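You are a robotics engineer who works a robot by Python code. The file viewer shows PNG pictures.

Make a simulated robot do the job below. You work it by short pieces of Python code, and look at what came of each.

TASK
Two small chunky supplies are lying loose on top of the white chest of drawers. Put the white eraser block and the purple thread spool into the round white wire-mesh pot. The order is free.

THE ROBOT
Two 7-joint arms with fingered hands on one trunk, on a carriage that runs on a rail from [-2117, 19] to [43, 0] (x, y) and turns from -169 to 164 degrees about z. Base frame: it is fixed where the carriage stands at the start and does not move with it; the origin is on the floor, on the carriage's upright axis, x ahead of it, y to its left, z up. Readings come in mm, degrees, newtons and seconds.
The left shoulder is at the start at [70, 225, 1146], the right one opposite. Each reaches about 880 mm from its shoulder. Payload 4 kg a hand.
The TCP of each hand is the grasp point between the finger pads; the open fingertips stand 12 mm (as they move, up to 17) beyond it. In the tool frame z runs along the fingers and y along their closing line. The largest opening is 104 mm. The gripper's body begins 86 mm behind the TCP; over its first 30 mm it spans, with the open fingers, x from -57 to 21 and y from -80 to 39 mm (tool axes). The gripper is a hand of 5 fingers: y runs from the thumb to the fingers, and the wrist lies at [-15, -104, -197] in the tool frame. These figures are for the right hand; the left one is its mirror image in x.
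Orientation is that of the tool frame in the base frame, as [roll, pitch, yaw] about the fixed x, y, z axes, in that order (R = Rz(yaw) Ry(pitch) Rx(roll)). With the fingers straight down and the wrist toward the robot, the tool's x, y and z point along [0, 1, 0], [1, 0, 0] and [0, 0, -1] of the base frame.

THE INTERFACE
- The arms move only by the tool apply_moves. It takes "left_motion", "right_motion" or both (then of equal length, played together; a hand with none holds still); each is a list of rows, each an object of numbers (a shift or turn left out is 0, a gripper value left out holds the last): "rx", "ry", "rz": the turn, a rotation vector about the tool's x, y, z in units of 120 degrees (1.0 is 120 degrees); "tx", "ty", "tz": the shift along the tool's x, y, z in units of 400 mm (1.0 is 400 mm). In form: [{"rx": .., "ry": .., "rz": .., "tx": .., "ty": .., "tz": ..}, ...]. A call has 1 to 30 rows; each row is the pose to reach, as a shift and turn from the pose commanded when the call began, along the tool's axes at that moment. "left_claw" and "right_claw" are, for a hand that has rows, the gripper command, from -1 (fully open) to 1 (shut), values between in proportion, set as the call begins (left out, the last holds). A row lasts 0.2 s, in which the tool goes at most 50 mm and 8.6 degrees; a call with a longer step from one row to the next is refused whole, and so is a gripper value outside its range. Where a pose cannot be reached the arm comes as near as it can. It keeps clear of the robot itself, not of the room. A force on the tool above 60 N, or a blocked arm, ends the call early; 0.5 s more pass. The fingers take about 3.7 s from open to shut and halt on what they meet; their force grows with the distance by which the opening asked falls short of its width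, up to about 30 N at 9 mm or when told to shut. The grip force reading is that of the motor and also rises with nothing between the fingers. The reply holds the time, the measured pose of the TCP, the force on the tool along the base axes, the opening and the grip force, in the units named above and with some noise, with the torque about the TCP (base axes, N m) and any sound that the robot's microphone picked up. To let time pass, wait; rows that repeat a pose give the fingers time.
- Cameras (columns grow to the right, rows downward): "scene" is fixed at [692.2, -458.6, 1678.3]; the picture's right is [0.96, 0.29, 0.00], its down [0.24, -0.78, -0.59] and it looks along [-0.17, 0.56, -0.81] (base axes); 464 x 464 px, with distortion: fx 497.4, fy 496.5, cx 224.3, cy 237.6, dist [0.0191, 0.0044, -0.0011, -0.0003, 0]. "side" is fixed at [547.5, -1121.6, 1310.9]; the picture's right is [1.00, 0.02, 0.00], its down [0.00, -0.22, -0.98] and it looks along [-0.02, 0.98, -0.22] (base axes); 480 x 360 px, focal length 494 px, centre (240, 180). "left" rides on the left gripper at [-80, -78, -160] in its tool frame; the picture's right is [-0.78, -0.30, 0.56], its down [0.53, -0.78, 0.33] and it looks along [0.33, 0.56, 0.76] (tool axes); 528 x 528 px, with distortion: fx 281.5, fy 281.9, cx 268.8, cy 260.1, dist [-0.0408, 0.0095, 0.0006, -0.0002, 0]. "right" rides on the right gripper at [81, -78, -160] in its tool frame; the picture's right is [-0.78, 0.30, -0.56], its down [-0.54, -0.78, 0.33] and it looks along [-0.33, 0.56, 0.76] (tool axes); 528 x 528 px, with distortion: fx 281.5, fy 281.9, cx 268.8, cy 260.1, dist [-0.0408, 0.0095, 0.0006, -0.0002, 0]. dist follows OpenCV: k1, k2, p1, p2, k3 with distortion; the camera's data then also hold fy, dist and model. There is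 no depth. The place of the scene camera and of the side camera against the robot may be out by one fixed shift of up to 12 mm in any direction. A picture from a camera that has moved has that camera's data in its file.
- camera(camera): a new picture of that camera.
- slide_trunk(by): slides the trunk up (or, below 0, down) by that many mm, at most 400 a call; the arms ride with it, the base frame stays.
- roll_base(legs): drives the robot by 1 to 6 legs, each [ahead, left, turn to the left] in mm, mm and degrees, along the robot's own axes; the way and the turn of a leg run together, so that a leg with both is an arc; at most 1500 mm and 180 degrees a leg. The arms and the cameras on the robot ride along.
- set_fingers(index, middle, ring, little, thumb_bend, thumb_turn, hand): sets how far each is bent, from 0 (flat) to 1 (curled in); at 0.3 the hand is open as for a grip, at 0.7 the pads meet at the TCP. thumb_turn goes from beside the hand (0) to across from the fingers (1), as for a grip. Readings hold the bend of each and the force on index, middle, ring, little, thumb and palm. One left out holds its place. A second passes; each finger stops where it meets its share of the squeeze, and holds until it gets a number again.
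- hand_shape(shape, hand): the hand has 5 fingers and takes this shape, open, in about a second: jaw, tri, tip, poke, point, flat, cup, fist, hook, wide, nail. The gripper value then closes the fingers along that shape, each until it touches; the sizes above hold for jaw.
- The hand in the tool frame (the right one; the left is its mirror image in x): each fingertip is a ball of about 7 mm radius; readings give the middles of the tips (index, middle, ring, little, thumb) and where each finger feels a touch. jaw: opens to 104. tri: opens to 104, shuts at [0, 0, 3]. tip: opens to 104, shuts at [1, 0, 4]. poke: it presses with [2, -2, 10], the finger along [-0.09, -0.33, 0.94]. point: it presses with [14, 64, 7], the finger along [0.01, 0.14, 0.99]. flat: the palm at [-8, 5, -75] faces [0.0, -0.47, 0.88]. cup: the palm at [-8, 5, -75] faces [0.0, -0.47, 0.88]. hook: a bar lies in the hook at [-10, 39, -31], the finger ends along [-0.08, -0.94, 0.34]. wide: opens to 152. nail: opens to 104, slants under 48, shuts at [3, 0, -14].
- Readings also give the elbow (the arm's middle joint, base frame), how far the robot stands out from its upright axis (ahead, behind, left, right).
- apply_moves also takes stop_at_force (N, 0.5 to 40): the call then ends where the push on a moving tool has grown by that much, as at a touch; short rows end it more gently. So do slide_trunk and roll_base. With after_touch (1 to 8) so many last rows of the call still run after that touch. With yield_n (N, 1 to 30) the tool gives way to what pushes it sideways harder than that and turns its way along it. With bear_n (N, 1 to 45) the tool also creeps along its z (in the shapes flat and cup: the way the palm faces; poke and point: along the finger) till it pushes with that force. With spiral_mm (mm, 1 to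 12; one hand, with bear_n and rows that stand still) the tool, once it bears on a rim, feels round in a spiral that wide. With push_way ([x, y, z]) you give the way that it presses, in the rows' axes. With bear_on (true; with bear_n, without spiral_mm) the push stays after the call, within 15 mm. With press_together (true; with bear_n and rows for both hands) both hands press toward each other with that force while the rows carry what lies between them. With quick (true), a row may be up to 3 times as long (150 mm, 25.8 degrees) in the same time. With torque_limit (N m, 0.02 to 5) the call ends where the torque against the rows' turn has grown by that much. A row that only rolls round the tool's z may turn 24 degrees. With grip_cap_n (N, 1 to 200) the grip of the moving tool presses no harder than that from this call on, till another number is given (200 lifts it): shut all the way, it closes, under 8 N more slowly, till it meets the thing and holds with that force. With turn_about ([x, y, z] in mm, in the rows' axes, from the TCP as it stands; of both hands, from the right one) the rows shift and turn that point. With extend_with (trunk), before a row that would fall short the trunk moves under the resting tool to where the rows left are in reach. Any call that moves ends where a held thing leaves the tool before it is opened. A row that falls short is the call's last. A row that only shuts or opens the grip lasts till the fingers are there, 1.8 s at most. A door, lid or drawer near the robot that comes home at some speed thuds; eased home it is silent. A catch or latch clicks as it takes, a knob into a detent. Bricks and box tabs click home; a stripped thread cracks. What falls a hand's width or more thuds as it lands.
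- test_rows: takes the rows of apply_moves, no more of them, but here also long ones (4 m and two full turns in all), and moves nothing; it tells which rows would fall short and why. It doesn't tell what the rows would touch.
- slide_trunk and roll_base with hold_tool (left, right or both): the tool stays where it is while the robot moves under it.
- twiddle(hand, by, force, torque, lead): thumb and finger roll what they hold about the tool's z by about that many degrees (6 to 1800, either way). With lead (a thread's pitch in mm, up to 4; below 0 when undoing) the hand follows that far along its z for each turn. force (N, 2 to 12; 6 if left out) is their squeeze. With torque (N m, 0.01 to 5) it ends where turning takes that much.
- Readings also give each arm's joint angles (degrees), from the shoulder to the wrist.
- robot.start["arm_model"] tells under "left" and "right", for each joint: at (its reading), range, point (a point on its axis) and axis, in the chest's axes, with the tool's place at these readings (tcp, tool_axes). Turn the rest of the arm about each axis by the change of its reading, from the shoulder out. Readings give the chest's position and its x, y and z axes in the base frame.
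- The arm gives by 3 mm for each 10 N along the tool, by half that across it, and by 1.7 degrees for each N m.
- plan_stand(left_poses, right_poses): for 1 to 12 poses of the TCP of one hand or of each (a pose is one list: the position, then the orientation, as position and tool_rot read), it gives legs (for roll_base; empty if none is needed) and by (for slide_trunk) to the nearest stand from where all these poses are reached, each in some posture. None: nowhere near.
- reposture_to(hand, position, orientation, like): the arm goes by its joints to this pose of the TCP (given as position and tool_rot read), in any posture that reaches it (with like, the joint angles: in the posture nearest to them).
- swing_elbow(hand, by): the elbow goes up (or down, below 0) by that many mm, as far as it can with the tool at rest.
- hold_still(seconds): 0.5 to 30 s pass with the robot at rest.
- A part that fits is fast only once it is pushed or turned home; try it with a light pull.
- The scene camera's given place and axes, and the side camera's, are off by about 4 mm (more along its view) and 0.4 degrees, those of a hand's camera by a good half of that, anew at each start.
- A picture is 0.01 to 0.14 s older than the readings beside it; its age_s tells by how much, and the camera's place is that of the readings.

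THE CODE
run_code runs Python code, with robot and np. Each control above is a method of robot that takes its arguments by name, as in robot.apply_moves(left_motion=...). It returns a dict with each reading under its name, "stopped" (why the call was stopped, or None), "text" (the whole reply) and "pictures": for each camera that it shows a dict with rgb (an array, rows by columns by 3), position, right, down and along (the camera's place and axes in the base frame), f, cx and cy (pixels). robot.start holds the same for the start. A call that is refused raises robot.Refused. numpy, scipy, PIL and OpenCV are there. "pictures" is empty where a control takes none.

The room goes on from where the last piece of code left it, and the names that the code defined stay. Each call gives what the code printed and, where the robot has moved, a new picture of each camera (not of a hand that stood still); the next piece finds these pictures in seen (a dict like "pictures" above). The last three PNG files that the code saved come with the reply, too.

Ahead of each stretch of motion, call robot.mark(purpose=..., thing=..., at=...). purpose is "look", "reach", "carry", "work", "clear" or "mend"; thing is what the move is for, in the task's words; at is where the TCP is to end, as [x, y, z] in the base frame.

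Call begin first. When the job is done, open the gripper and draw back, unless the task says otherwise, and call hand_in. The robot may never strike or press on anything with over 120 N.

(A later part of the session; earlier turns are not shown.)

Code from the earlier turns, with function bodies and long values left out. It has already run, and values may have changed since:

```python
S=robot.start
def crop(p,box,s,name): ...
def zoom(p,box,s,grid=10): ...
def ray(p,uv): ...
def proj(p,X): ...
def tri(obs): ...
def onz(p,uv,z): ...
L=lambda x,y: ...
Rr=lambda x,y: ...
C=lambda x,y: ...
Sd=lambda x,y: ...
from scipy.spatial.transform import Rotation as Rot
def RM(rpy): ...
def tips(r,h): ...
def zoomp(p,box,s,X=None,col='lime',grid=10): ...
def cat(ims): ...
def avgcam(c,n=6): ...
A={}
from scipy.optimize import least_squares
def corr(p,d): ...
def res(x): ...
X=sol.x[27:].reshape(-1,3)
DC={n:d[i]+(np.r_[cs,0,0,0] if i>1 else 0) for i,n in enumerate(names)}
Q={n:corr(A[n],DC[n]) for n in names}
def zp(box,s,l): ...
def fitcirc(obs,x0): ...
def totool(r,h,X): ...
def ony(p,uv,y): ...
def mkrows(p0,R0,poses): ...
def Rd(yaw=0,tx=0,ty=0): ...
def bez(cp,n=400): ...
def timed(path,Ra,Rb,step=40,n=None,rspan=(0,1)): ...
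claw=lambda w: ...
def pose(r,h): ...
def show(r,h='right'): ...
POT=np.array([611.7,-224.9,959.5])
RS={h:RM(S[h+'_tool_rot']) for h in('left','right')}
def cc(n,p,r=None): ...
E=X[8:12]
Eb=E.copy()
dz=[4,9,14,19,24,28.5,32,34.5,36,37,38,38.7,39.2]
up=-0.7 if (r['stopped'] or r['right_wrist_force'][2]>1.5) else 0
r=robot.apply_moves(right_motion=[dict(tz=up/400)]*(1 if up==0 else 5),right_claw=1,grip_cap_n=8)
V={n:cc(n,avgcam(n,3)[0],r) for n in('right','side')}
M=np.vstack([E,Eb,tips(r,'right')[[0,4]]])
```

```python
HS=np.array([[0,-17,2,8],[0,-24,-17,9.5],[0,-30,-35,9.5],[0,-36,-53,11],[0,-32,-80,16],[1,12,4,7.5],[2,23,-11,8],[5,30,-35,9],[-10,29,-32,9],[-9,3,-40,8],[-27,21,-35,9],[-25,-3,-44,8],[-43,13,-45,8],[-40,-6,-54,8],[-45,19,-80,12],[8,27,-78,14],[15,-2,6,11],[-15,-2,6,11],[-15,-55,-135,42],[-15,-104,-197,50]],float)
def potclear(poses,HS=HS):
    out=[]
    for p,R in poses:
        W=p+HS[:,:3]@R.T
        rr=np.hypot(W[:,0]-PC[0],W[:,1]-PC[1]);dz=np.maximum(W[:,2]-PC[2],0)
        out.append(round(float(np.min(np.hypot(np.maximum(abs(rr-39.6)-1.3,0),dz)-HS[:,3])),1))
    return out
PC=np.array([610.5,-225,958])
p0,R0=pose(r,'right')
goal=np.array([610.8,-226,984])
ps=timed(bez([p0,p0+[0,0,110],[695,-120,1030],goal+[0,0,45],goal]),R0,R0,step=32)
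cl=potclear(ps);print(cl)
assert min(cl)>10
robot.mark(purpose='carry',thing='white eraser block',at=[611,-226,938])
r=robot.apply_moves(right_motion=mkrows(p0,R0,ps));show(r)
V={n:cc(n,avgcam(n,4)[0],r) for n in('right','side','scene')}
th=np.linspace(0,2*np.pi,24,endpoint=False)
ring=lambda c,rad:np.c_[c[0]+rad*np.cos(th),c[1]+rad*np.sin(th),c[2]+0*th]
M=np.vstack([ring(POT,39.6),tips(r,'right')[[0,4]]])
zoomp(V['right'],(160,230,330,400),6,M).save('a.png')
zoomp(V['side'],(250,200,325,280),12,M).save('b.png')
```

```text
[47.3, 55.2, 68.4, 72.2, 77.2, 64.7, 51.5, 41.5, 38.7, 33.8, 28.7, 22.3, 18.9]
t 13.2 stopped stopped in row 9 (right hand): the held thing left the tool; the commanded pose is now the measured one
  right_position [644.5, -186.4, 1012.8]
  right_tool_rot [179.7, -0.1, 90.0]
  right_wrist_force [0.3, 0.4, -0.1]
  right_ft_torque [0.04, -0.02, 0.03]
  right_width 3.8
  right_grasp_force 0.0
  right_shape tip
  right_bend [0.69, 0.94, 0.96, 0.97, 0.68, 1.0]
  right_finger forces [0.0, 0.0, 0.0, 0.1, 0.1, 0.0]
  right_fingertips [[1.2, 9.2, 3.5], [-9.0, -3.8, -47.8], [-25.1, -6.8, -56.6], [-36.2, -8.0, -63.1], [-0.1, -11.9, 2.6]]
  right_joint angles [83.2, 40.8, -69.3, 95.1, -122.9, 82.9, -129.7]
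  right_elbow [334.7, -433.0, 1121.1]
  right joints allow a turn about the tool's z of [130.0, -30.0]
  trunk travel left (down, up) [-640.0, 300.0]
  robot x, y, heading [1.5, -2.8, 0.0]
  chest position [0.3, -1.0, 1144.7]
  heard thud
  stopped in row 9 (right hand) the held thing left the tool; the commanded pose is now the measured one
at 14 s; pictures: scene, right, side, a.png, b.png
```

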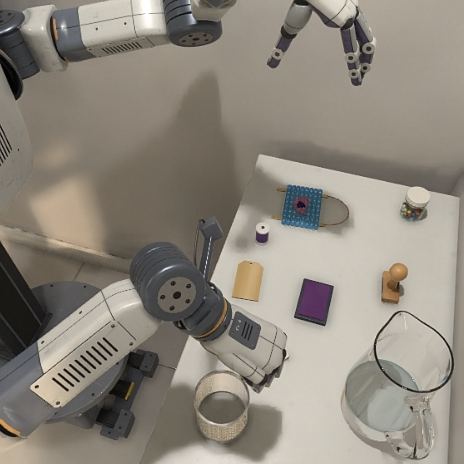

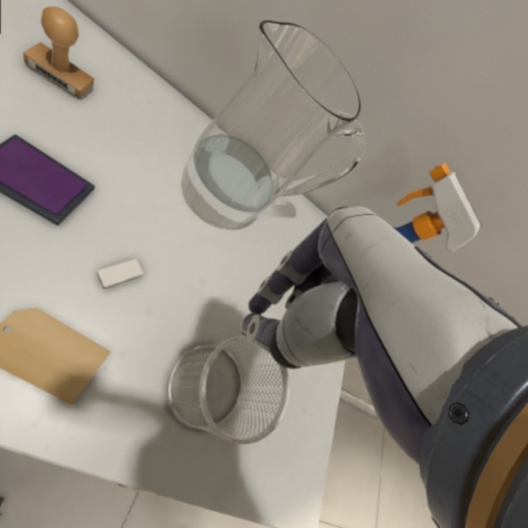

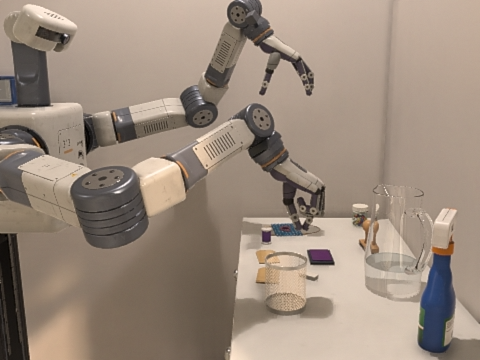

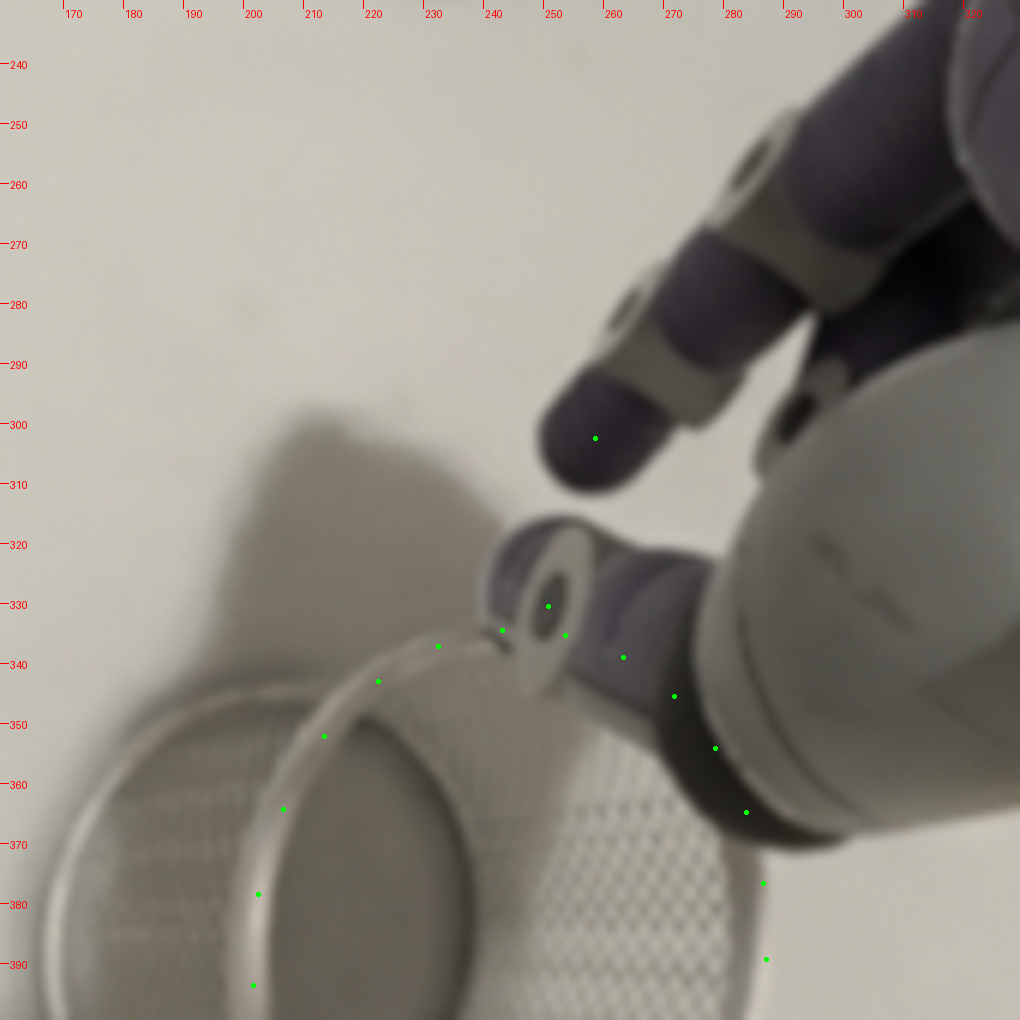

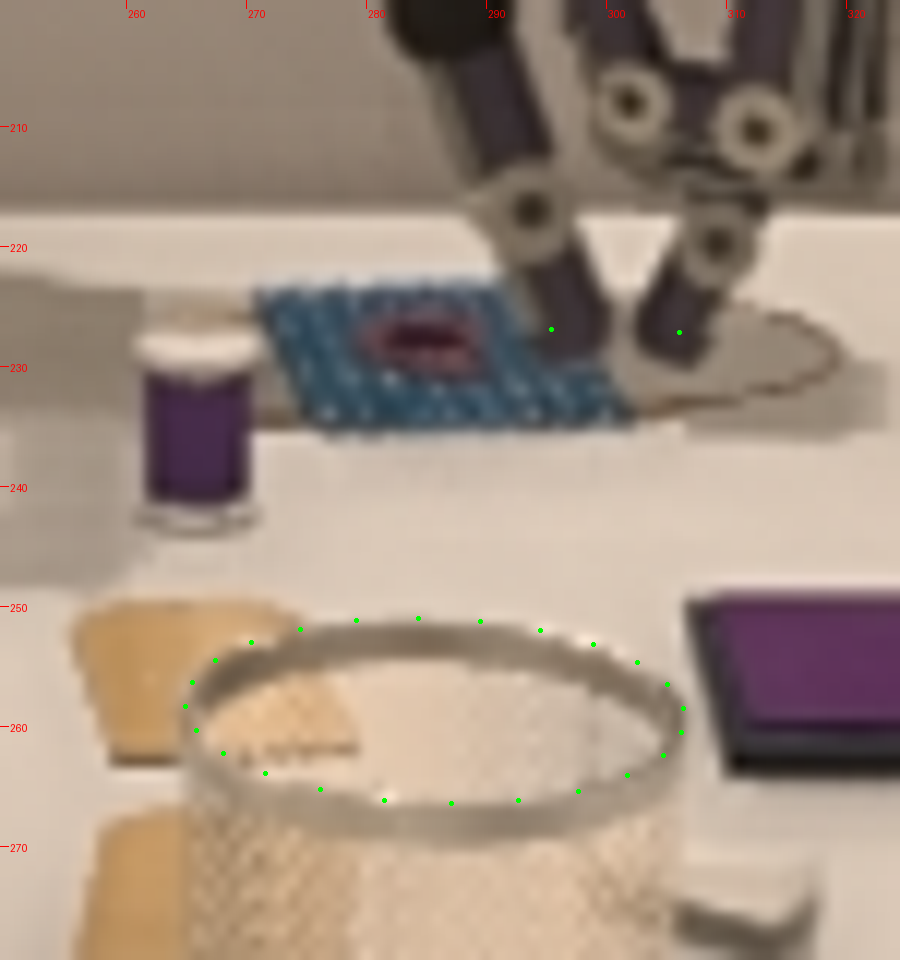

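```python
r2=r
V2={n:cc(n,avgcam(n,8)[0],r) for n in('right','side','scene')}
V2['left']=cc('left',avgcam('left',8)[0],r)
zoom(V2['right'],(85,245,155,300),14).save('a.png')
cat([zoom(V2['left'],(490,235,528,290),14),zoom(V2['side'],(298,262,328,290),20)]).save('b.png')
zoom(V2['scene'],(260,325,310,375),14).save('c.png')
```

```text
at 14 s; pictures: a.png, b.png, c.png
```

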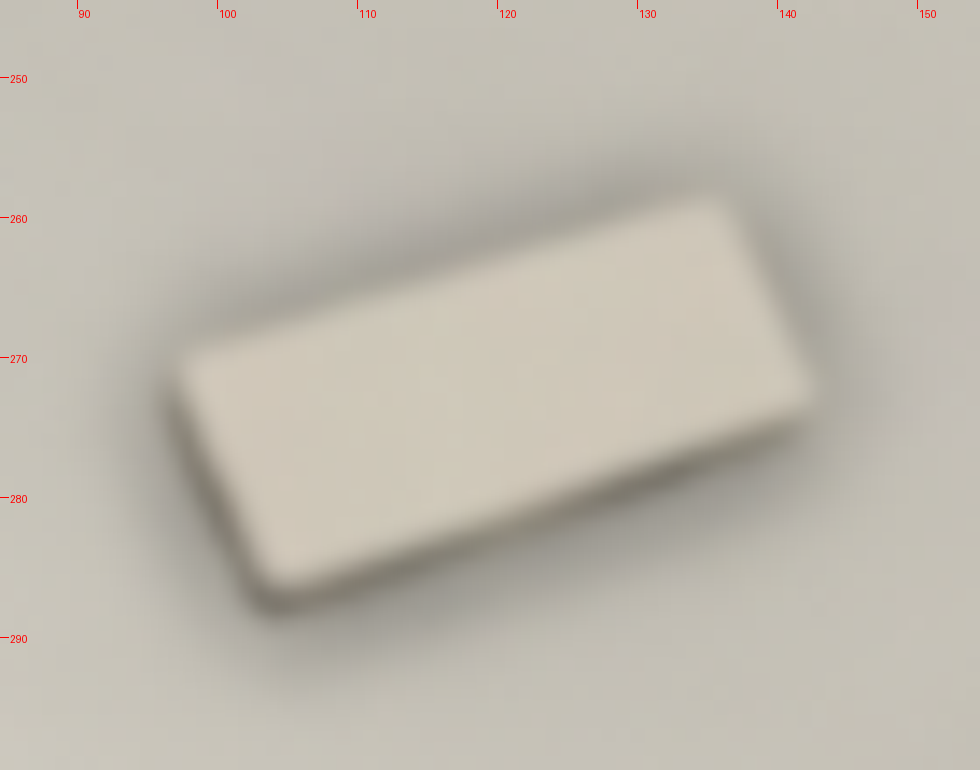

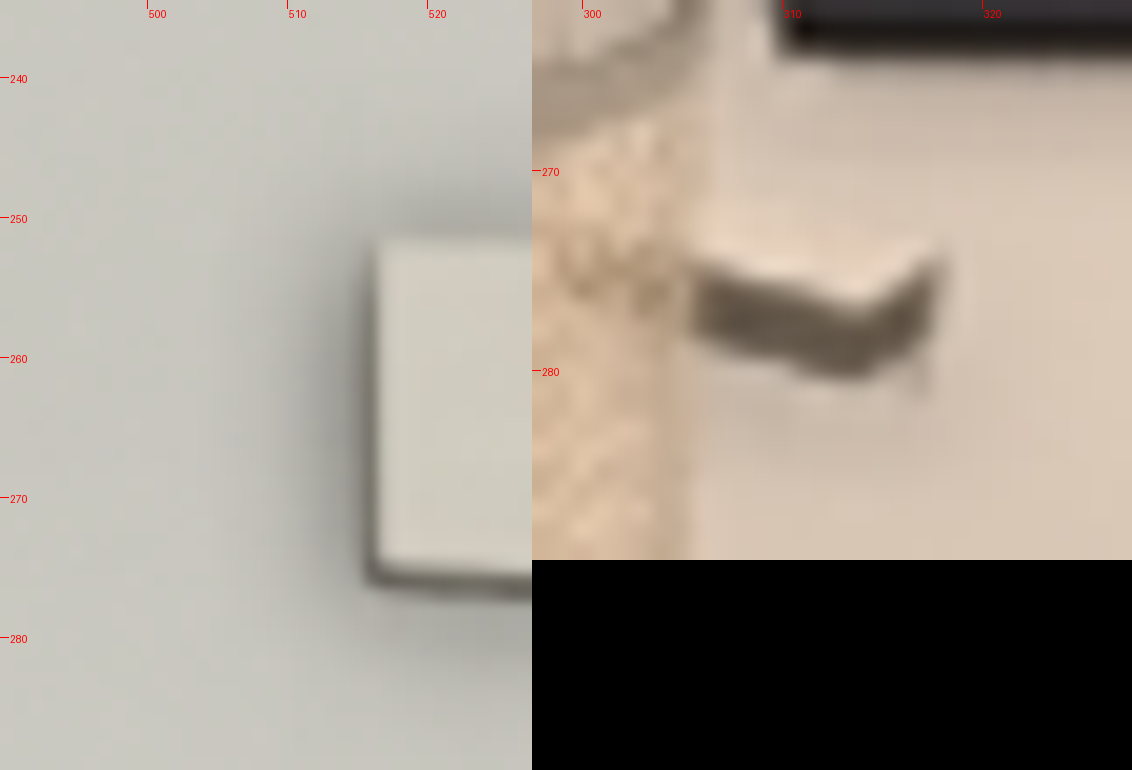

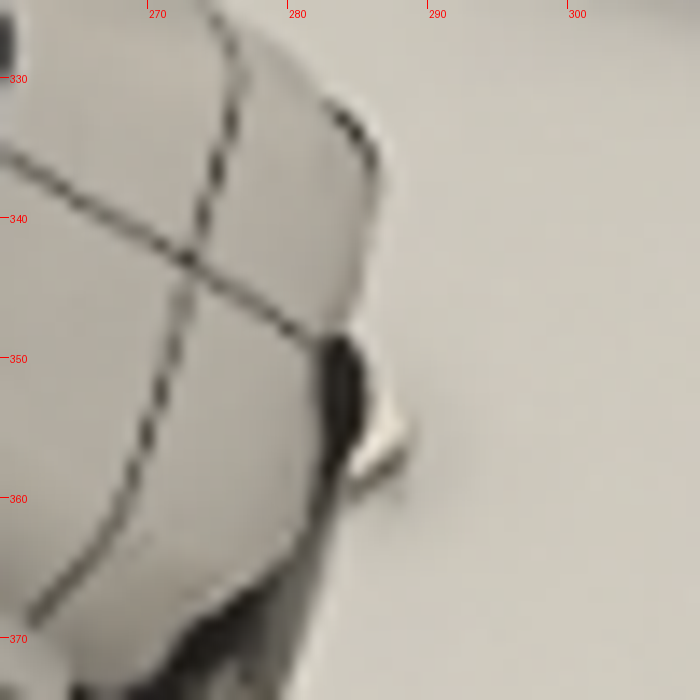

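```python
E2=np.array([onz(V2['right'],uv,870.5) for uv in zp((85,245),14,[(172,358),(722,190),(820,405),(275,595)])])
print(E2,E2.mean(0))
ax=(E2[1]-E2[0]+E2[2]-E2[3])/2;print(np.linalg.norm(ax),np.degrees(np.arctan2(ax[1],ax[0])),np.linalg.norm(E2[0]-E2[3]),np.linalg.norm(E2[1]-E2[2]))
yaw=np.degrees(np.arctan2(ax[1],ax[0]))+90
EC=E2.mean(0)
p0,R0=pose(r,'right')
goal=np.r_[EC[:2],895]
ps=timed(bez([p0,[665,-120,1015],goal+[0,0,80],goal]),R0,Rd(yaw))
t=robot.test_rows(right_motion=mkrows(p0,R0,ps+[(np.r_[EC[:2],860],Rd(yaw))]));print(t['text'])
# own model of the arm for the elbow and joint margins
AM=S['arm_model']['right']
def fk(q,chest=np.array([0,0,1144.7]),AM=AM):
    Rm=np.eye(3);tm=np.zeros(3);P_=[]
    for i in range(7):
        pt=np.array(AM['point'][i]);a=np.array(AM['axis'][i]);P_.append(Rm@pt+tm+chest)
        Ri=Rot.from_rotvec(a/np.linalg.norm(a)*np.radians(q[i]-AM['at'][i])).as_matrix()
        tm=tm+Rm@(pt-Ri@pt);Rm=Rm@Ri
    return Rm@np.array(AM['tcp'])+tm+chest,Rm@np.array(AM['tool_axes']).T,np.array(P_)
def ik(p,R,q0,AM=AM):
    rg=np.array(AM['range'])
    def f(q):
        a,b,_=fk(q,AM=AM);return np.r_[a-p,300*Rot.from_matrix(R.T@b).as_rotvec(),0.02*(q-q0)]
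    return least_squares(f,q0,bounds=(rg[:,0],rg[:,1])).x
q=np.array(r['right_joint angles']);print(fk(q)[0])
for p,R in ps+[(np.r_[EC[:2],860],Rd(yaw))]:
    q=ik(p,R,q)
print(q,fk(q)[2][[3,5]])
print(potclear(ps+[(np.r_[EC[:2],858],Rd(yaw))]))
```

```text
[[ 663.43  -73.07  870.5 ]
 [ 694.68  -96.12  870.5 ]
 [ 683.87 -110.69  870.5 ]
 [ 652.44  -87.7   870.5 ]] [673.61 -91.9  870.5 ]
38.88373712659798 -36.29798604521782 18.295039958136734 18.14636411925571
right hand would fall short: row 9, 10, 11, 12, 13 (row 9: joint 7 at its end (1 is at the shoulder); short by 16.0 mm and 5.0 degrees; another posture of the arm reaches the last pose; with extend_with the robot looks for a place from which the rows are in reach)
right fingertips at the last pose, as now bent (base frame): [[677.0, -86.0, 856.0], [679.0, -99.0, 908.0], [689.0, -111.0, 916.0], [698.0, -119.0, 922.0], [669.0, -98.0, 857.0]]
[ 645.29 -185.44 1013.13]
[  97.79   29.24 -118.55   83.15  -89.99   28.35 -172.  ] [[ 373.7  -375.83 1176.68]
 [ 578.36 -162.5  1052.55]]
[37.9, 38.8, 42.1, 48.7, 57.7, 67.3, 69.6, 68.1, 62.8, 56.3, 48.3, 45.5, 18.8]
at 14 s; pictures: scene, side
```

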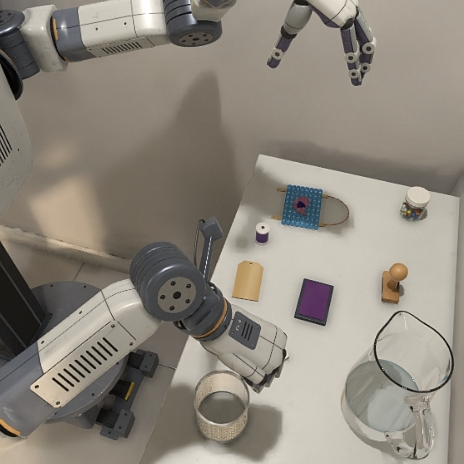

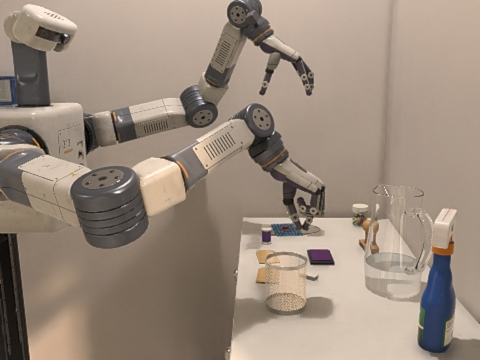

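```python
def ike(p,R,q0,ez,tz,AM=AM):
    ch=np.array([0,0,1144.7+tz])
    def f(q):
        a,b,J=fk(q,ch,AM);return np.r_[a-p,300*Rot.from_matrix(R.T@b).as_rotvec(),0.3*(J[3][2]-ez),0.002*(q-q0)]
    s=least_squares(f,q0);return s.x,s.cost,fk(s.x,ch,AM)[2][3]
for tz in(-60,0,60,120,180,240):
  for de in (-120,-80,-40,0,40,80):
    out=[]
    for z in(862,940):
        qq,c,e=ike(np.r_[EC[:2],z],Rd(yaw),q,1144.7+tz*.5+de,tz);out.append((qq.round(0),round(c,1),e.round(0)))
    print(tz,de,*out[0],out[1][0][4:],out[1][1])
pl,Rl=pose(r,'left')
ps=timed(bez([pl,[665,-70,1100],goal+[0,0,80],goal]),Rl,Rd(yaw))
print(robot.test_rows(left_motion=mkrows(pl,Rl,ps+[(np.r_[EC[:2],860],Rd(yaw))]))['text'])
```

```text
-60 -120 [  71.   27.  -61.   73. -102.   67. -196.] 0.0 [ 367. -366.  995.] [-111.   83. -197.] 0.0
-60 -80 [  80.   30.  -77.   73.  -92.   59. -195.] 0.0 [ 370. -379. 1035.] [ -99.   74. -194.] 0.0
-60 -40 [  88.   31.  -91.   73.  -82.   51. -195.] 0.0 [ 372. -383. 1075.] [ -88.   66. -193.] 0.0
-60 0 [  97.   30. -106.   73.  -69.   44. -198.] 0.0 [ 373. -377. 1115.] [ -77.   58. -195.] 0.0
-60 40 [ 105.   27. -122.   73.  -54.   36. -204.] 0.0 [ 374. -362. 1155.] [ -65.   50. -198.] 0.0
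-60 80 [ 113.   21. -138.   73.  -30.   30. -218.] 0.0 [ 374. -333. 1195.] [ -50.   43. -204.] 0.0
0 -120 [  66.   27.  -61.   71. -105.   62. -199.] 0.0 [ 358. -361. 1025.] [-113.   77. -198.] 0.0
0 -80 [  74.   29.  -77.   71.  -94.   54. -197.] 0.0 [ 365. -375. 1065.] [-101.   69. -195.] 0.0
0 -40 [  83.   30.  -92.   71.  -83.   46. -198.] 0.0 [ 372. -378. 1105.] [ -91.   60. -194.] 0.0
0 0 [  91.   29. -108.   71.  -71.   38. -200.] 0.0 [ 377. -371. 1145.] [ -80.   53. -195.] 0.0
0 40 [  99.   25. -123.   71.  -53.   31. -207.] 0.0 [ 382. -355. 1185.] [ -68.   45. -198.] 0.0
0 80 [ 107.   19. -140.   71.  -25.   25. -224.] 0.0 [ 386. -323. 1225.] [ -53.   38. -204.] 0.0
60 -120 [  60.   24.  -60.   66. -107.   58. -203.] 0.0 [ 349. -350. 1055.] [-115.   73. -201.] 0.0
60 -80 [  68.   27.  -77.   66.  -96.   50. -201.] 0.0 [ 361. -364. 1095.] [-104.   64. -198.] 0.0
60 -40 [  77.   28.  -93.   66.  -84.   41. -201.] 0.0 [ 371. -368. 1135.] [ -94.   55. -196.] 0.0
60 0 [  86.   26. -110.   66.  -69.   33. -204.] 0.0 [ 381. -360. 1175.] [ -83.   48. -197.] 0.0
60 40 [  94.   22. -127.   66.  -48.   26. -214.] 0.0 [ 390. -340. 1215.] [ -70.   40. -199.] 0.0
60 80 [ 102.   15. -146.   66.   -8.   20. -239.] 0.0 [ 398. -302. 1255.] [ -53.   32. -206.] 0.0
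120 -120 [  54.   21.  -57.   60. -110.   54. -210.] 0.0 [ 339. -330. 1085.] [-119.   68. -206.] 0.0
120 -80 [  63.   24.  -76.   60.  -96.   45. -207.] 0.0 [ 355. -347. 1125.] [-106.   59. -202.] 0.0
120 -40 [  72.   25.  -95.   60.  -82.   37. -207.] 0.0 [ 370. -351. 1165.] [ -95.   51. -200.] 0.0
120 0 [  81.   23. -113.   60.  -63.   28. -212.] 0.0 [ 385. -341. 1205.] [ -84.   43. -200.] 0.0
120 40 [  89.   18. -133.   60.  -32.   21. -228.] 0.0 [ 398. -316. 1245.] [ -70.   35. -203.] 0.0
120 80 [  97.    7. -159.   60.   30.   21. -268.] 0.1 [ 408. -259. 1285.] [ -49.   27. -212.] 0.0
180 -120 [  49.   15.  -48.   50. -114.   52. -220.] 0.0 [ 328. -297. 1115.] [-124.   65. -213.] 0.0
180 -80 [  58.   19.  -73.   50.  -95.   42. -216.] 0.0 [ 349. -320. 1155.] [-109.   55. -207.] 0.0
180 -40 [  67.   20.  -96.   50.  -75.   33. -218.] 0.0 [ 369. -324. 1195.] [ -96.   46. -205.] 0.0
180 0 [  76.   18. -119.   50.  -46.   24. -227.] 0.0 [ 387. -311. 1235.] [ -82.   38. -205.] 0.0
180 40 [  84.   10. -146.   50.    6.   20. -257.] 0.0 [ 403. -273. 1275.] [ -65.   30. -209.] 0.0
180 80 [  89.   -4. -180.   51.   68.   29. -288.] 12.6 [ 409. -200. 1300.] [ -37.   22. -223.] 0.0
240 -120 [  43.   -3.   -3.   34. -146.   56. -243.] 1.6 [ 316. -207. 1150.] [-136.   65. -226.] 0.0
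240 -80 [  52.   11.  -62.   33.  -96.   41. -232.] 0.0 [ 342. -271. 1185.] [-112.   52. -216.] 0.0
240 -40 [  62.   12.  -99.   33.  -58.   31. -236.] 0.0 [ 366. -279. 1225.] [ -95.   42. -213.] 0.0
240 0 [  72.    7. -140.   33.    0.   25. -258.] 0.0 [ 387. -254. 1265.] [ -77.   34. -214.] 0.0
240 40 [  77.   -4. -181.   36.   63.   31. -283.] 16.0 [ 396. -201. 1289.] [ -52.   25. -222.] 0.0
240 80 [  79.   -4. -181.   39.   66.   29. -286.] 125.7 [ 399. -200. 1299.] [  -7.   20. -247.] 0.0
left hand would fall short: row 13, 14, 15, 16, 17, 18, 19 (row 13: the arm would meet the other arm; short by 25.0 mm and 3.0 degrees; no clear posture reaches the last pose from here; it does with the tool turned by [-18.0, -24.0, 0.0] degrees about the base axes; with extend_with the robot looks for a place from which the rows are in reach)
left fingertips at the last pose, as now bent (base frame): [[714.0, -48.0, 858.0], [701.0, -37.0, 857.0], [688.0, -26.0, 861.0], [674.0, -20.0, 880.0], [640.0, -139.0, 859.0]]
at 14 s; pictures: scene, side
```

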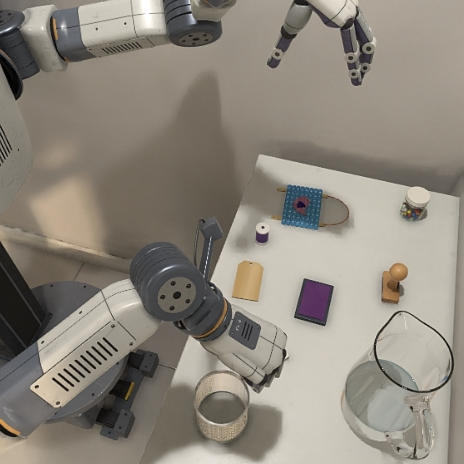

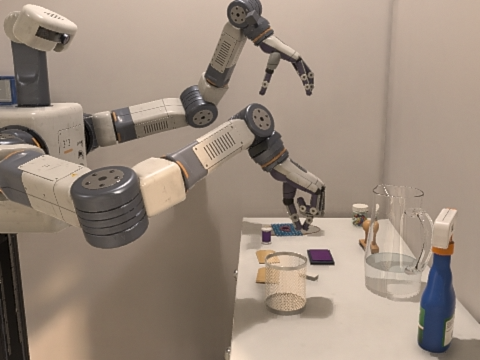

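```python
AL=S['arm_model']['left']
q=np.array(r['left_joint angles']);pp,RR=pose(r,'left')
for nm,p,R in [('spool',[584,136,895],Rd(0)),('up',[590,100,1020],Rd(0)),('overpot',[611,-225,1010],Rd(0)),('pot',[611,-225,940],Rd(0)),('overpot',[611,-225,1000],Rd(0)),('pre',[674,-92,960],Rd(yaw)),('er',[674,-92,870],Rd(yaw)),('pre',[674,-92,1000],Rd(yaw)),('pot',[611,-225,1000],Rd(yaw)),('pot',[611,-225,940],Rd(yaw)),('pot',[611,-225,940],Rd(25))]:
    for a,b in timed(bez([pp,p]),RR,R,n=5): q=ik(a,b,q,AL)
    pp,RR=np.array(p,float),R
    f=fk(q,AM=AL);print(nm,q.round(0),(f[0]-p).round(1),f[2][3].round(0),f[2][5].round(0))
```

```text
spool [ 53.  33. -52. 108.  33. -91.  53.] [ 0. -0.  0.] [311. 399. 979.] [ 480.  151. 1092.]
up [  68.   25.  -48.  105.   40. -105.   52.] [-0.  0. -0.] [ 367.  354. 1040.] [ 486.  115. 1217.]
overpot [ 88. -23. -71.  48.  41. -88.  65.] [-0.  0. -0.] [ 376.   75. 1139.] [ 506. -210. 1207.]
pot [ 81. -22. -76.  49.  37. -84.  69.] [0. 0. 0.] [ 375.   80. 1101.] [ 506. -210. 1137.]
overpot [ 87. -23. -72.  48.  40. -88.  66.] [-0.  0. -0.] [ 376.   76. 1134.] [ 506. -210. 1197.]
pre [ 91. -23. -90.  28.  55. -98. 101.] [-4.   4.3 -0.1] [ 375.   74. 1152.] [ 594. -161. 1157.]
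er [ 82. -23. -90.  27.  48. -93. 104.] [-5.7  6.   0.8] [ 372.   74. 1100.] [ 591. -158. 1068.]
pre [  96.  -23.  -90.   27.   58. -100.   99.] [-4.8  5.1 -0.5] [ 374.   74. 1175.] [ 592. -159. 1197.]
pot [  97.  -23.  -90.   47.   64. -104.  118.] [-22.6  52.2  -2.8] [ 373.   74. 1182.] [ 500. -220. 1197.]
pot [  89.  -23.  -90.   47.   57. -102.  119.] [-22.1  51.5   0.2] [ 375.   74. 1142.] [ 501. -221. 1141.]
pot [ 89. -23. -90.  48.  52. -90.  96.] [-8.6 21.   0.2] [ 375.   74. 1139.] [ 497. -223. 1137.]
at 14 s; pictures: none, as the robot has not moved
```

```python
print('wall foot',onz(Q['scene'],(170,283),0),onz(Q['scene'],(205,292),0),onz(Q['left'],(410,490),0))
Rz=lambda a:Rot.from_euler('z',a,degrees=True).as_matrix()
q0=np.array([80,30,-77,73,-100,59,-170.])
for bx in(0,35):
  for a in(8,12,16,20,25):
    for ez in(1050,1090,1130):
        out=[]
        for z in(868,960):
            qq,c,e=ike(Rz(-a)@np.r_[EC[0]-bx,EC[1],z],Rz(-a)@Rd(yaw),q0,ez+(z-868)*.4,0);out.append((qq.round(0),round(c,1),(Rz(a)@e+[bx,0,0]).round(0)))
        print(bx,a,ez,*out[0],out[1][0][4:])
```

```text
wall foot [187.59 444.16   0.  ] [331.46 445.85   0.  ] [290.32 478.84   0.  ]
0 8 1050 [  68.   42.  -68.   80. -100.   58. -193.] 0.0 [ 377. -389. 1050.] [ -97.   67. -190.]
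0 8 1090 [  77.   44.  -84.   80.  -92.   50. -192.] 0.0 [ 383. -395. 1090.] [ -88.   59. -190.]
0 8 1130 [  88.   43. -100.   80.  -82.   42. -192.] 0.0 [ 389. -394. 1130.] [ -79.   51. -191.]
0 12 1050 [  65.   48.  -65.   85. -100.   57. -191.] 0.0 [ 382. -395. 1050.] [ -97.   67. -188.]
0 12 1090 [  76.   50.  -82.   85.  -93.   50. -190.] 0.0 [ 389. -401. 1090.] [ -89.   59. -188.]
0 12 1130 [  87.   50.  -99.   85.  -85.   42. -190.] 0.0 [ 395. -400. 1130.] [ -81.   51. -189.]
0 16 1050 [  61.   54.  -61.   88. -101.   57. -190.] 0.0 [ 386. -400. 1050.] [ -97.   67. -187.]
0 16 1090 [  73.   57.  -80.   88.  -94.   49. -188.] 0.0 [ 393. -406. 1090.] [ -89.   59. -187.]
0 16 1130 [  87.   57.  -99.   88.  -86.   42. -188.] 0.0 [ 399. -404. 1130.] [ -82.   51. -187.]
0 20 1050 [  56.   60.  -56.   92. -101.   57. -189.] 0.0 [ 389. -403. 1050.] [ -96.   67. -186.]
0 20 1090 [  70.   63.  -76.   92.  -95.   49. -187.] 0.0 [ 396. -409. 1090.] [ -90.   59. -186.]
0 20 1130 [  86.   64.  -98.   92.  -88.   42. -187.] 0.0 [ 402. -407. 1130.] [ -82.   51. -186.]
0 25 1050 [  45.   67.  -45.   96. -101.   57. -188.] 0.0 [ 391. -405. 1050.] [ -96.   66. -186.]
0 25 1090 [  62.   71.  -68.   96.  -95.   49. -187.] 0.0 [ 398. -411. 1090.] [ -89.   59. -185.]
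0 25 1130 [  84.   72.  -96.   96.  -89.   42. -186.] 0.0 [ 404. -410. 1130.] [ -83.   51. -186.]
35 8 1050 [  66.   46.  -68.   90. -103.   57. -187.] 0.0 [ 397. -411. 1050.] [ -98.   66. -184.]
35 8 1090 [  76.   48.  -84.   90.  -96.   49. -185.] 0.0 [ 403. -416. 1090.] [ -91.   59. -184.]
35 8 1130 [  87.   48. -100.   90.  -89.   42. -184.] 0.0 [ 410. -415. 1130.] [ -84.   51. -184.]
35 12 1050 [  63.   52.  -65.   94. -103.   57. -185.] 0.0 [ 401. -415. 1050.] [ -98.   66. -183.]
35 12 1090 [  74.   54.  -82.   94.  -97.   49. -183.] 0.0 [ 408. -421. 1090.] [ -92.   59. -182.]
35 12 1130 [  87.   54.  -99.   94.  -91.   42. -183.] 0.0 [ 415. -419. 1130.] [ -85.   51. -182.]
35 16 1050 [  58.   58.  -60.   97. -104.   57. -184.] 0.0 [ 405. -419. 1050.] [ -98.   66. -182.]
35 16 1090 [  71.   61.  -79.   97.  -98.   49. -182.] 0.0 [ 412. -424. 1090.] [ -92.   59. -181.]
35 16 1130 [  86.   61.  -99.   97.  -93.   42. -181.] 0.0 [ 419. -423. 1130.] [ -86.   51. -181.]
35 20 1050 [  51.   64.  -53.  100. -104.   57. -183.] 0.0 [ 407. -421. 1050.] [ -97.   66. -181.]
35 20 1090 [  67.   67.  -74.  100.  -99.   49. -181.] 0.0 [ 414. -426. 1090.] [ -92.   59. -180.]
35 20 1130 [  85.   67.  -98.  100.  -94.   42. -180.] 0.0 [ 421. -425. 1130.] [ -86.   51. -181.]
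35 25 1050 [  37.   70.  -39.  104. -104.   57. -183.] 0.0 [ 408. -421. 1050.] [ -97.   66. -181.]
35 25 1090 [  55.   74.  -62.  104.  -99.   49. -181.] 0.0 [ 415. -427. 1090.] [ -92.   59. -180.]
35 25 1130 [  83.   76.  -95.  104.  -95.   42. -180.] 0.0 [ 423. -426. 1130.] [ -86.   51. -180.]
at 14 s; pictures: none, as the robot has not moved
```

```python
ql=np.array([75,-15,-70,50,40,-90,100.])
for bx,a in((0,-8),(0,-10),(0,-12),(35,0),(35,-6)):
    print(bx,a)
    for nm,p,yw in(('er',[673.6,-92,868],yaw),('pot',[611,-225,940],0),('pot',[611,-225,1000],10),('spool',[584,136,890],0)):
        qq,c,e=ike(Rz(-a)@(np.array(p)-[bx,0,0]),Rz(-a)@Rd(yw),ql,1040+(p[2]-868)*.5,0,AL)
        print('   ',nm,qq.round(0),round(c,1),(Rz(a)@e+[bx,0,0]).round(0))
q=np.array(r['right_joint angles'])
for p in([430,-400,1080],[450,-430,1050],[400,-380,1100]):
    qq=ik(Rz(10)@np.array(p),Rd(0),q);print(p,qq.round(0),Rz(-10)@fk(qq)[2][3],Rz(-10)@fk(qq)[2][5])
print(robot.plan_stand(left_poses=[[673.6,-92,868,180,0,90+yaw],[611,-225,940,180,0,90],[584,136,890,180,0,90]])['text'])
```

```text
0 -8
    er [  69.  -13.  -57.   41.   11. -106.   99.] 0.0 [ 395.   79. 1040.]
    pot [ 77. -10. -71.  62.  32. -91.  71.] 0.0 [ 411.   90. 1076.]
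    pot [  82.  -15.  -64.   56.   29. -101.   74.] 0.0 [ 403.   62. 1106.]
    spool [ 64.  52. -68. 115.  42. -83.  67.] 0.0 [ 339.  437. 1051.]
0 -10
    er [  70.   -8.  -61.   45.   17. -107.  102.] 0.0 [ 409.   89. 1040.]
    pot [ 77.  -7. -71.  65.  33. -92.  73.] 0.0 [ 420.   93. 1076.]
    pot [  82.  -12.  -65.   59.   31. -102.   76.] 0.0 [ 414.   65. 1106.]
    spool [ 62.  54. -66. 117.  42. -83.  68.] 0.0 [ 342.  438. 1051.]
0 -12
    er [  70.   -4.  -64.   49.   21. -109.  105.] 0.0 [ 421.   98. 1040.]
    pot [ 77.  -4. -72.  68.  34. -93.  74.] 0.0 [ 430.   95. 1076.]
    pot [  82.   -9.  -66.   62.   32. -103.   78.] 0.0 [ 424.   68. 1106.]
    spool [ 59.  57. -64. 118.  41. -83.  68.] 0.0 [ 344.  439. 1051.]
35 0
    er [  68.  -23.  -57.   38.    7. -105.   99.] 0.0 [ 393.   77. 1040.]
    pot [ 76. -20. -72.  60.  31. -91.  71.] 0.0 [ 410.   90. 1076.]
    pot [  81.  -26.  -64.   54.   27. -101.   74.] 0.0 [ 401.   61. 1106.]
    spool [ 68.  43. -74. 116.  41. -84.  69.] 0.0 [ 350.  442. 1051.]
35 -6
    er [  70.  -10.  -68.   51.   23. -110.  107.] 0.0 [ 432.  105. 1040.]
    pot [ 77. -11. -74.  68.  34. -95.  76.] 0.0 [ 440.   98. 1076.]
    pot [  82.  -16.  -67.   62.   32. -104.   79.] 0.0 [ 433.   70. 1106.]
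    spool [ 64.  51. -70. 121.  41. -85.  71.] 0.0 [ 361.  447. 1051.]
[430, -400, 1080] [  87.   73.  -61.  121. -104.   87. -135.] [  87.31 -569.43 1148.18] [ 324.55 -396.58 1277.18]
[450, -430, 1050] [  83.   75.  -63.  116. -107.   81. -140.] [  78.5  -570.82 1141.29] [ 344.56 -426.58 1247.18]
[400, -380, 1100] [  90.   74.  -58.  126. -100.   92. -131.] [  82.14 -570.14 1154.97] [ 294.55 -376.58 1297.18]
legs: [[43.1, -0.4, 0.0], [0.0, 0.0, -30.0]]
by: 0.0
at 14 s; pictures: scene, side
```

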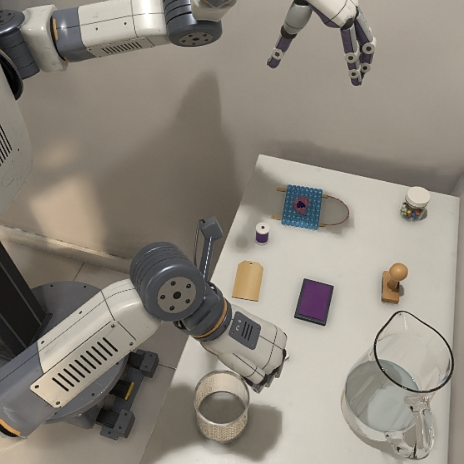

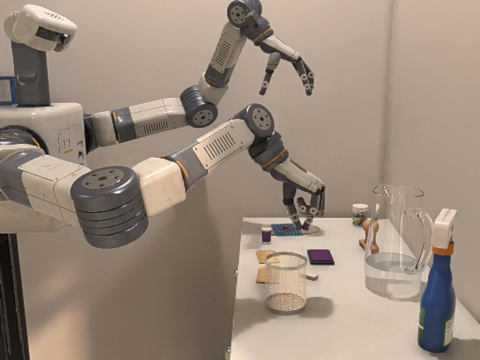

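```python
p0,R0=pose(r2,'right')
goal=np.r_[EC[:2],886]
YW=33
ps=timed(bez([p0,[665,-120,1012],goal+[0,0,80],goal]),R0,Rd(YW),n=14)
t=robot.test_rows(right_motion=mkrows(p0,R0,ps+[(np.r_[EC[:2],855],Rd(YW))]));print(t['text'])
assert 'every row' in t['text']
robot.mark(purpose='mend',thing='white eraser block',at=[float(EC[0]),float(EC[1]),860])
r=robot.hand_shape(shape='nail',hand='right')
p0,R0=pose(r,'right');print(p0)
r=robot.apply_moves(right_motion=mkrows(p0,R0,ps),right_claw=claw(31));show(r)
V={n:cc(n,avgcam(n,6)[0],r) for n in('right','side','scene')}
M=np.vstack([E2,tips(r,'right')[[0,4]]])
zoomp(V['right'],(200,260,320,380),8,M).save('a.png')
zoomp(V['side'],(280,230,345,290),15,M).save('b.png')
```

```text
every row is in reach
right fingertips at the last pose, as now bent (base frame): [[678.0, -87.0, 851.0], [676.0, -100.0, 903.0], [681.0, -115.0, 911.0], [687.0, -126.0, 917.0], [667.0, -95.0, 852.0]]
[ 644.6 -186.3 1012.6]
t 17.7 stopped None
  right_position [674.1, -91.2, 885.9]
  right_tool_rot [-179.8, 0.0, 123.1]
  right_wrist_force [0.1, 0.1, -0.3]
  right_ft_torque [-0.02, 0.02, 0.0]
  right_width 31.0
  right_grasp_force 0.1
  right_shape nail
  right_bend [0.7, 0.93, 0.95, 0.96, 0.5, 1.0]
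  right_finger forces [0.0, 0.0, 0.0, 0.1, 0.0, 0.1]
  right_fingertips [[2.1, 23.3, -13.7], [-9.0, -3.2, -47.3], [-24.9, -6.8, -55.4], [-34.6, -8.8, -61.9], [2.7, -24.0, -14.9]]
  right_joint angles [73.2, 30.3, -73.7, 79.8, -115.1, 59.2, -164.0]
  right_elbow [361.3, -381.7, 1064.4]
  right joints allow a turn about the tool's z of [130.0, 0.0]
  trunk travel left (down, up) [-640.0, 300.0]
  robot x, y, heading [1.5, -2.8, 0.0]
  chest position [-0.8, 1.1, 1145.8]
at 18 s; pictures: scene, right, side, a.png, b.png
```

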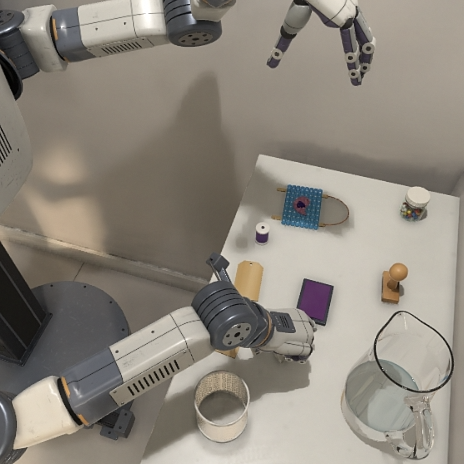

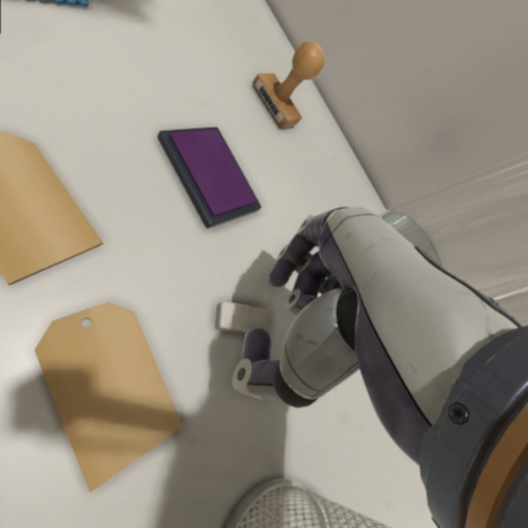

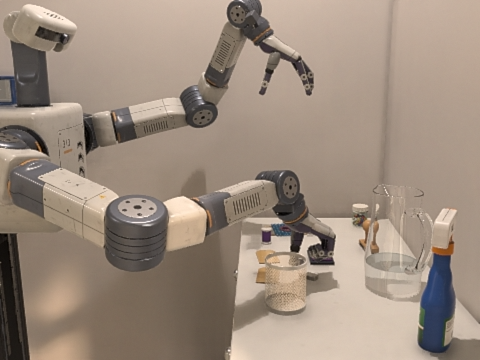

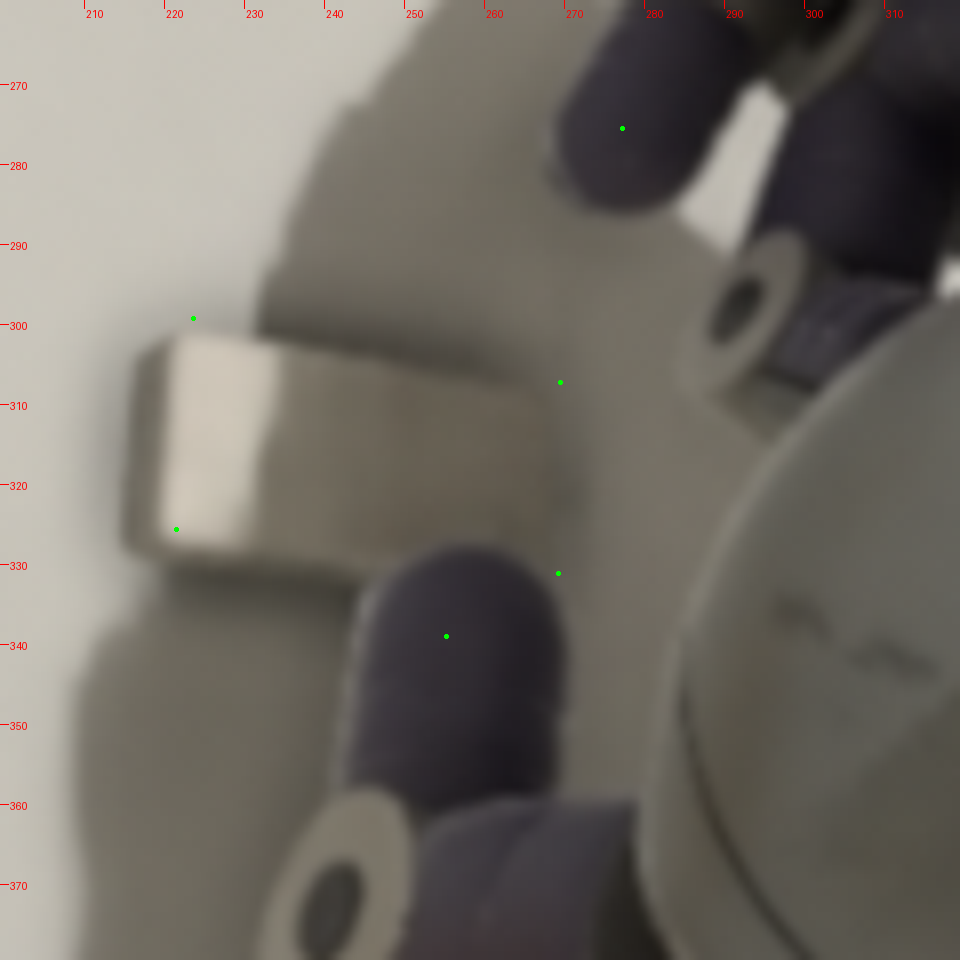

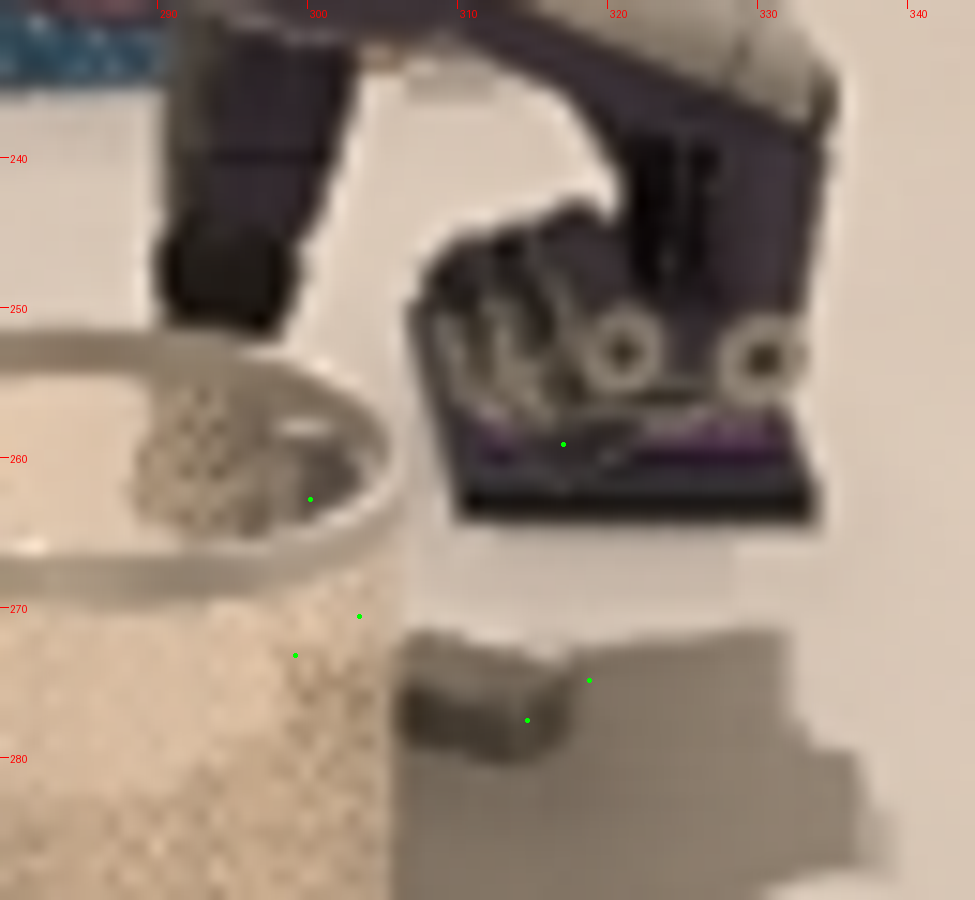

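```python
r3=r;V3=V
c=zp((200,260),8,[(173,332),(158,545),(545,388),(135,357),(119,553)])
a=zp((85,245),14,[(172,358),(275,595),(722,190)])
for i in range(3):print(tri([(V3['right'],c[i]),(V2['right'],a[i])]))
for z in(868,869,870):
    T_=np.array([onz(V3['right'],uv,z) for uv in c[:3]]);cen=(T_[1]+T_[2])/2
    print(z,cen,totool(r,'right',cen),np.linalg.norm(T_[0]-T_[1]),np.linalg.norm(T_[0]-T_[2]))
    for j in(0,1):
        hs=np.arange(5,14,.1);e=[np.linalg.norm(proj(V3['right'],T_[j]-[0,0,h])[0]-c[3+j]) for h in hs];print('  h',hs[np.argmin(e)],min(e))
def bright(p,g=0.55):
    q=dict(p);q['rgb']=255*(np.asarray(p['rgb'])/255.)**g;return q
cat([zoom(bright(V3['right']),(225,235,315,400),6),zoom(bright(A['right']),(200,365,260,430),9)]).save('a.png')
zoom(bright(cc('left',avgcam('left',6)[0],r)),(440,200,528,340),7).save('b.png')
```

```text
(array([665.2, -72.8, 863.6]), [0.6, 0.6])
(array([653.2, -88. , 865.5]), [0.8, 0.8])
(array([696.5, -96.2, 865.5]), [0.3, 0.3])
868 [672.99 -92.17 868.  ] [-0.21 -1.39 17.9 ] 18.579746950673563 39.40082875607276
  h 8.599999999999987 0.6314428489706825
  h 7.79999999999999 0.6310621232368395
869 [672.41 -92.04 869.  ] [ 0.22 -1.82 16.91] 18.476279864778725 39.18141301569374
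  h 8.599999999999987 0.6321833608036357
  h 7.69999999999999 0.631192465404752
870 [671.82 -91.9  870.  ] [ 0.66 -2.24 15.91] 18.372812778883766 38.961997275314914
  h 8.499999999999988 0.6314481759109019
  h 7.69999999999999 0.630920232506997
at 18 s; pictures: a.png, b.png
```

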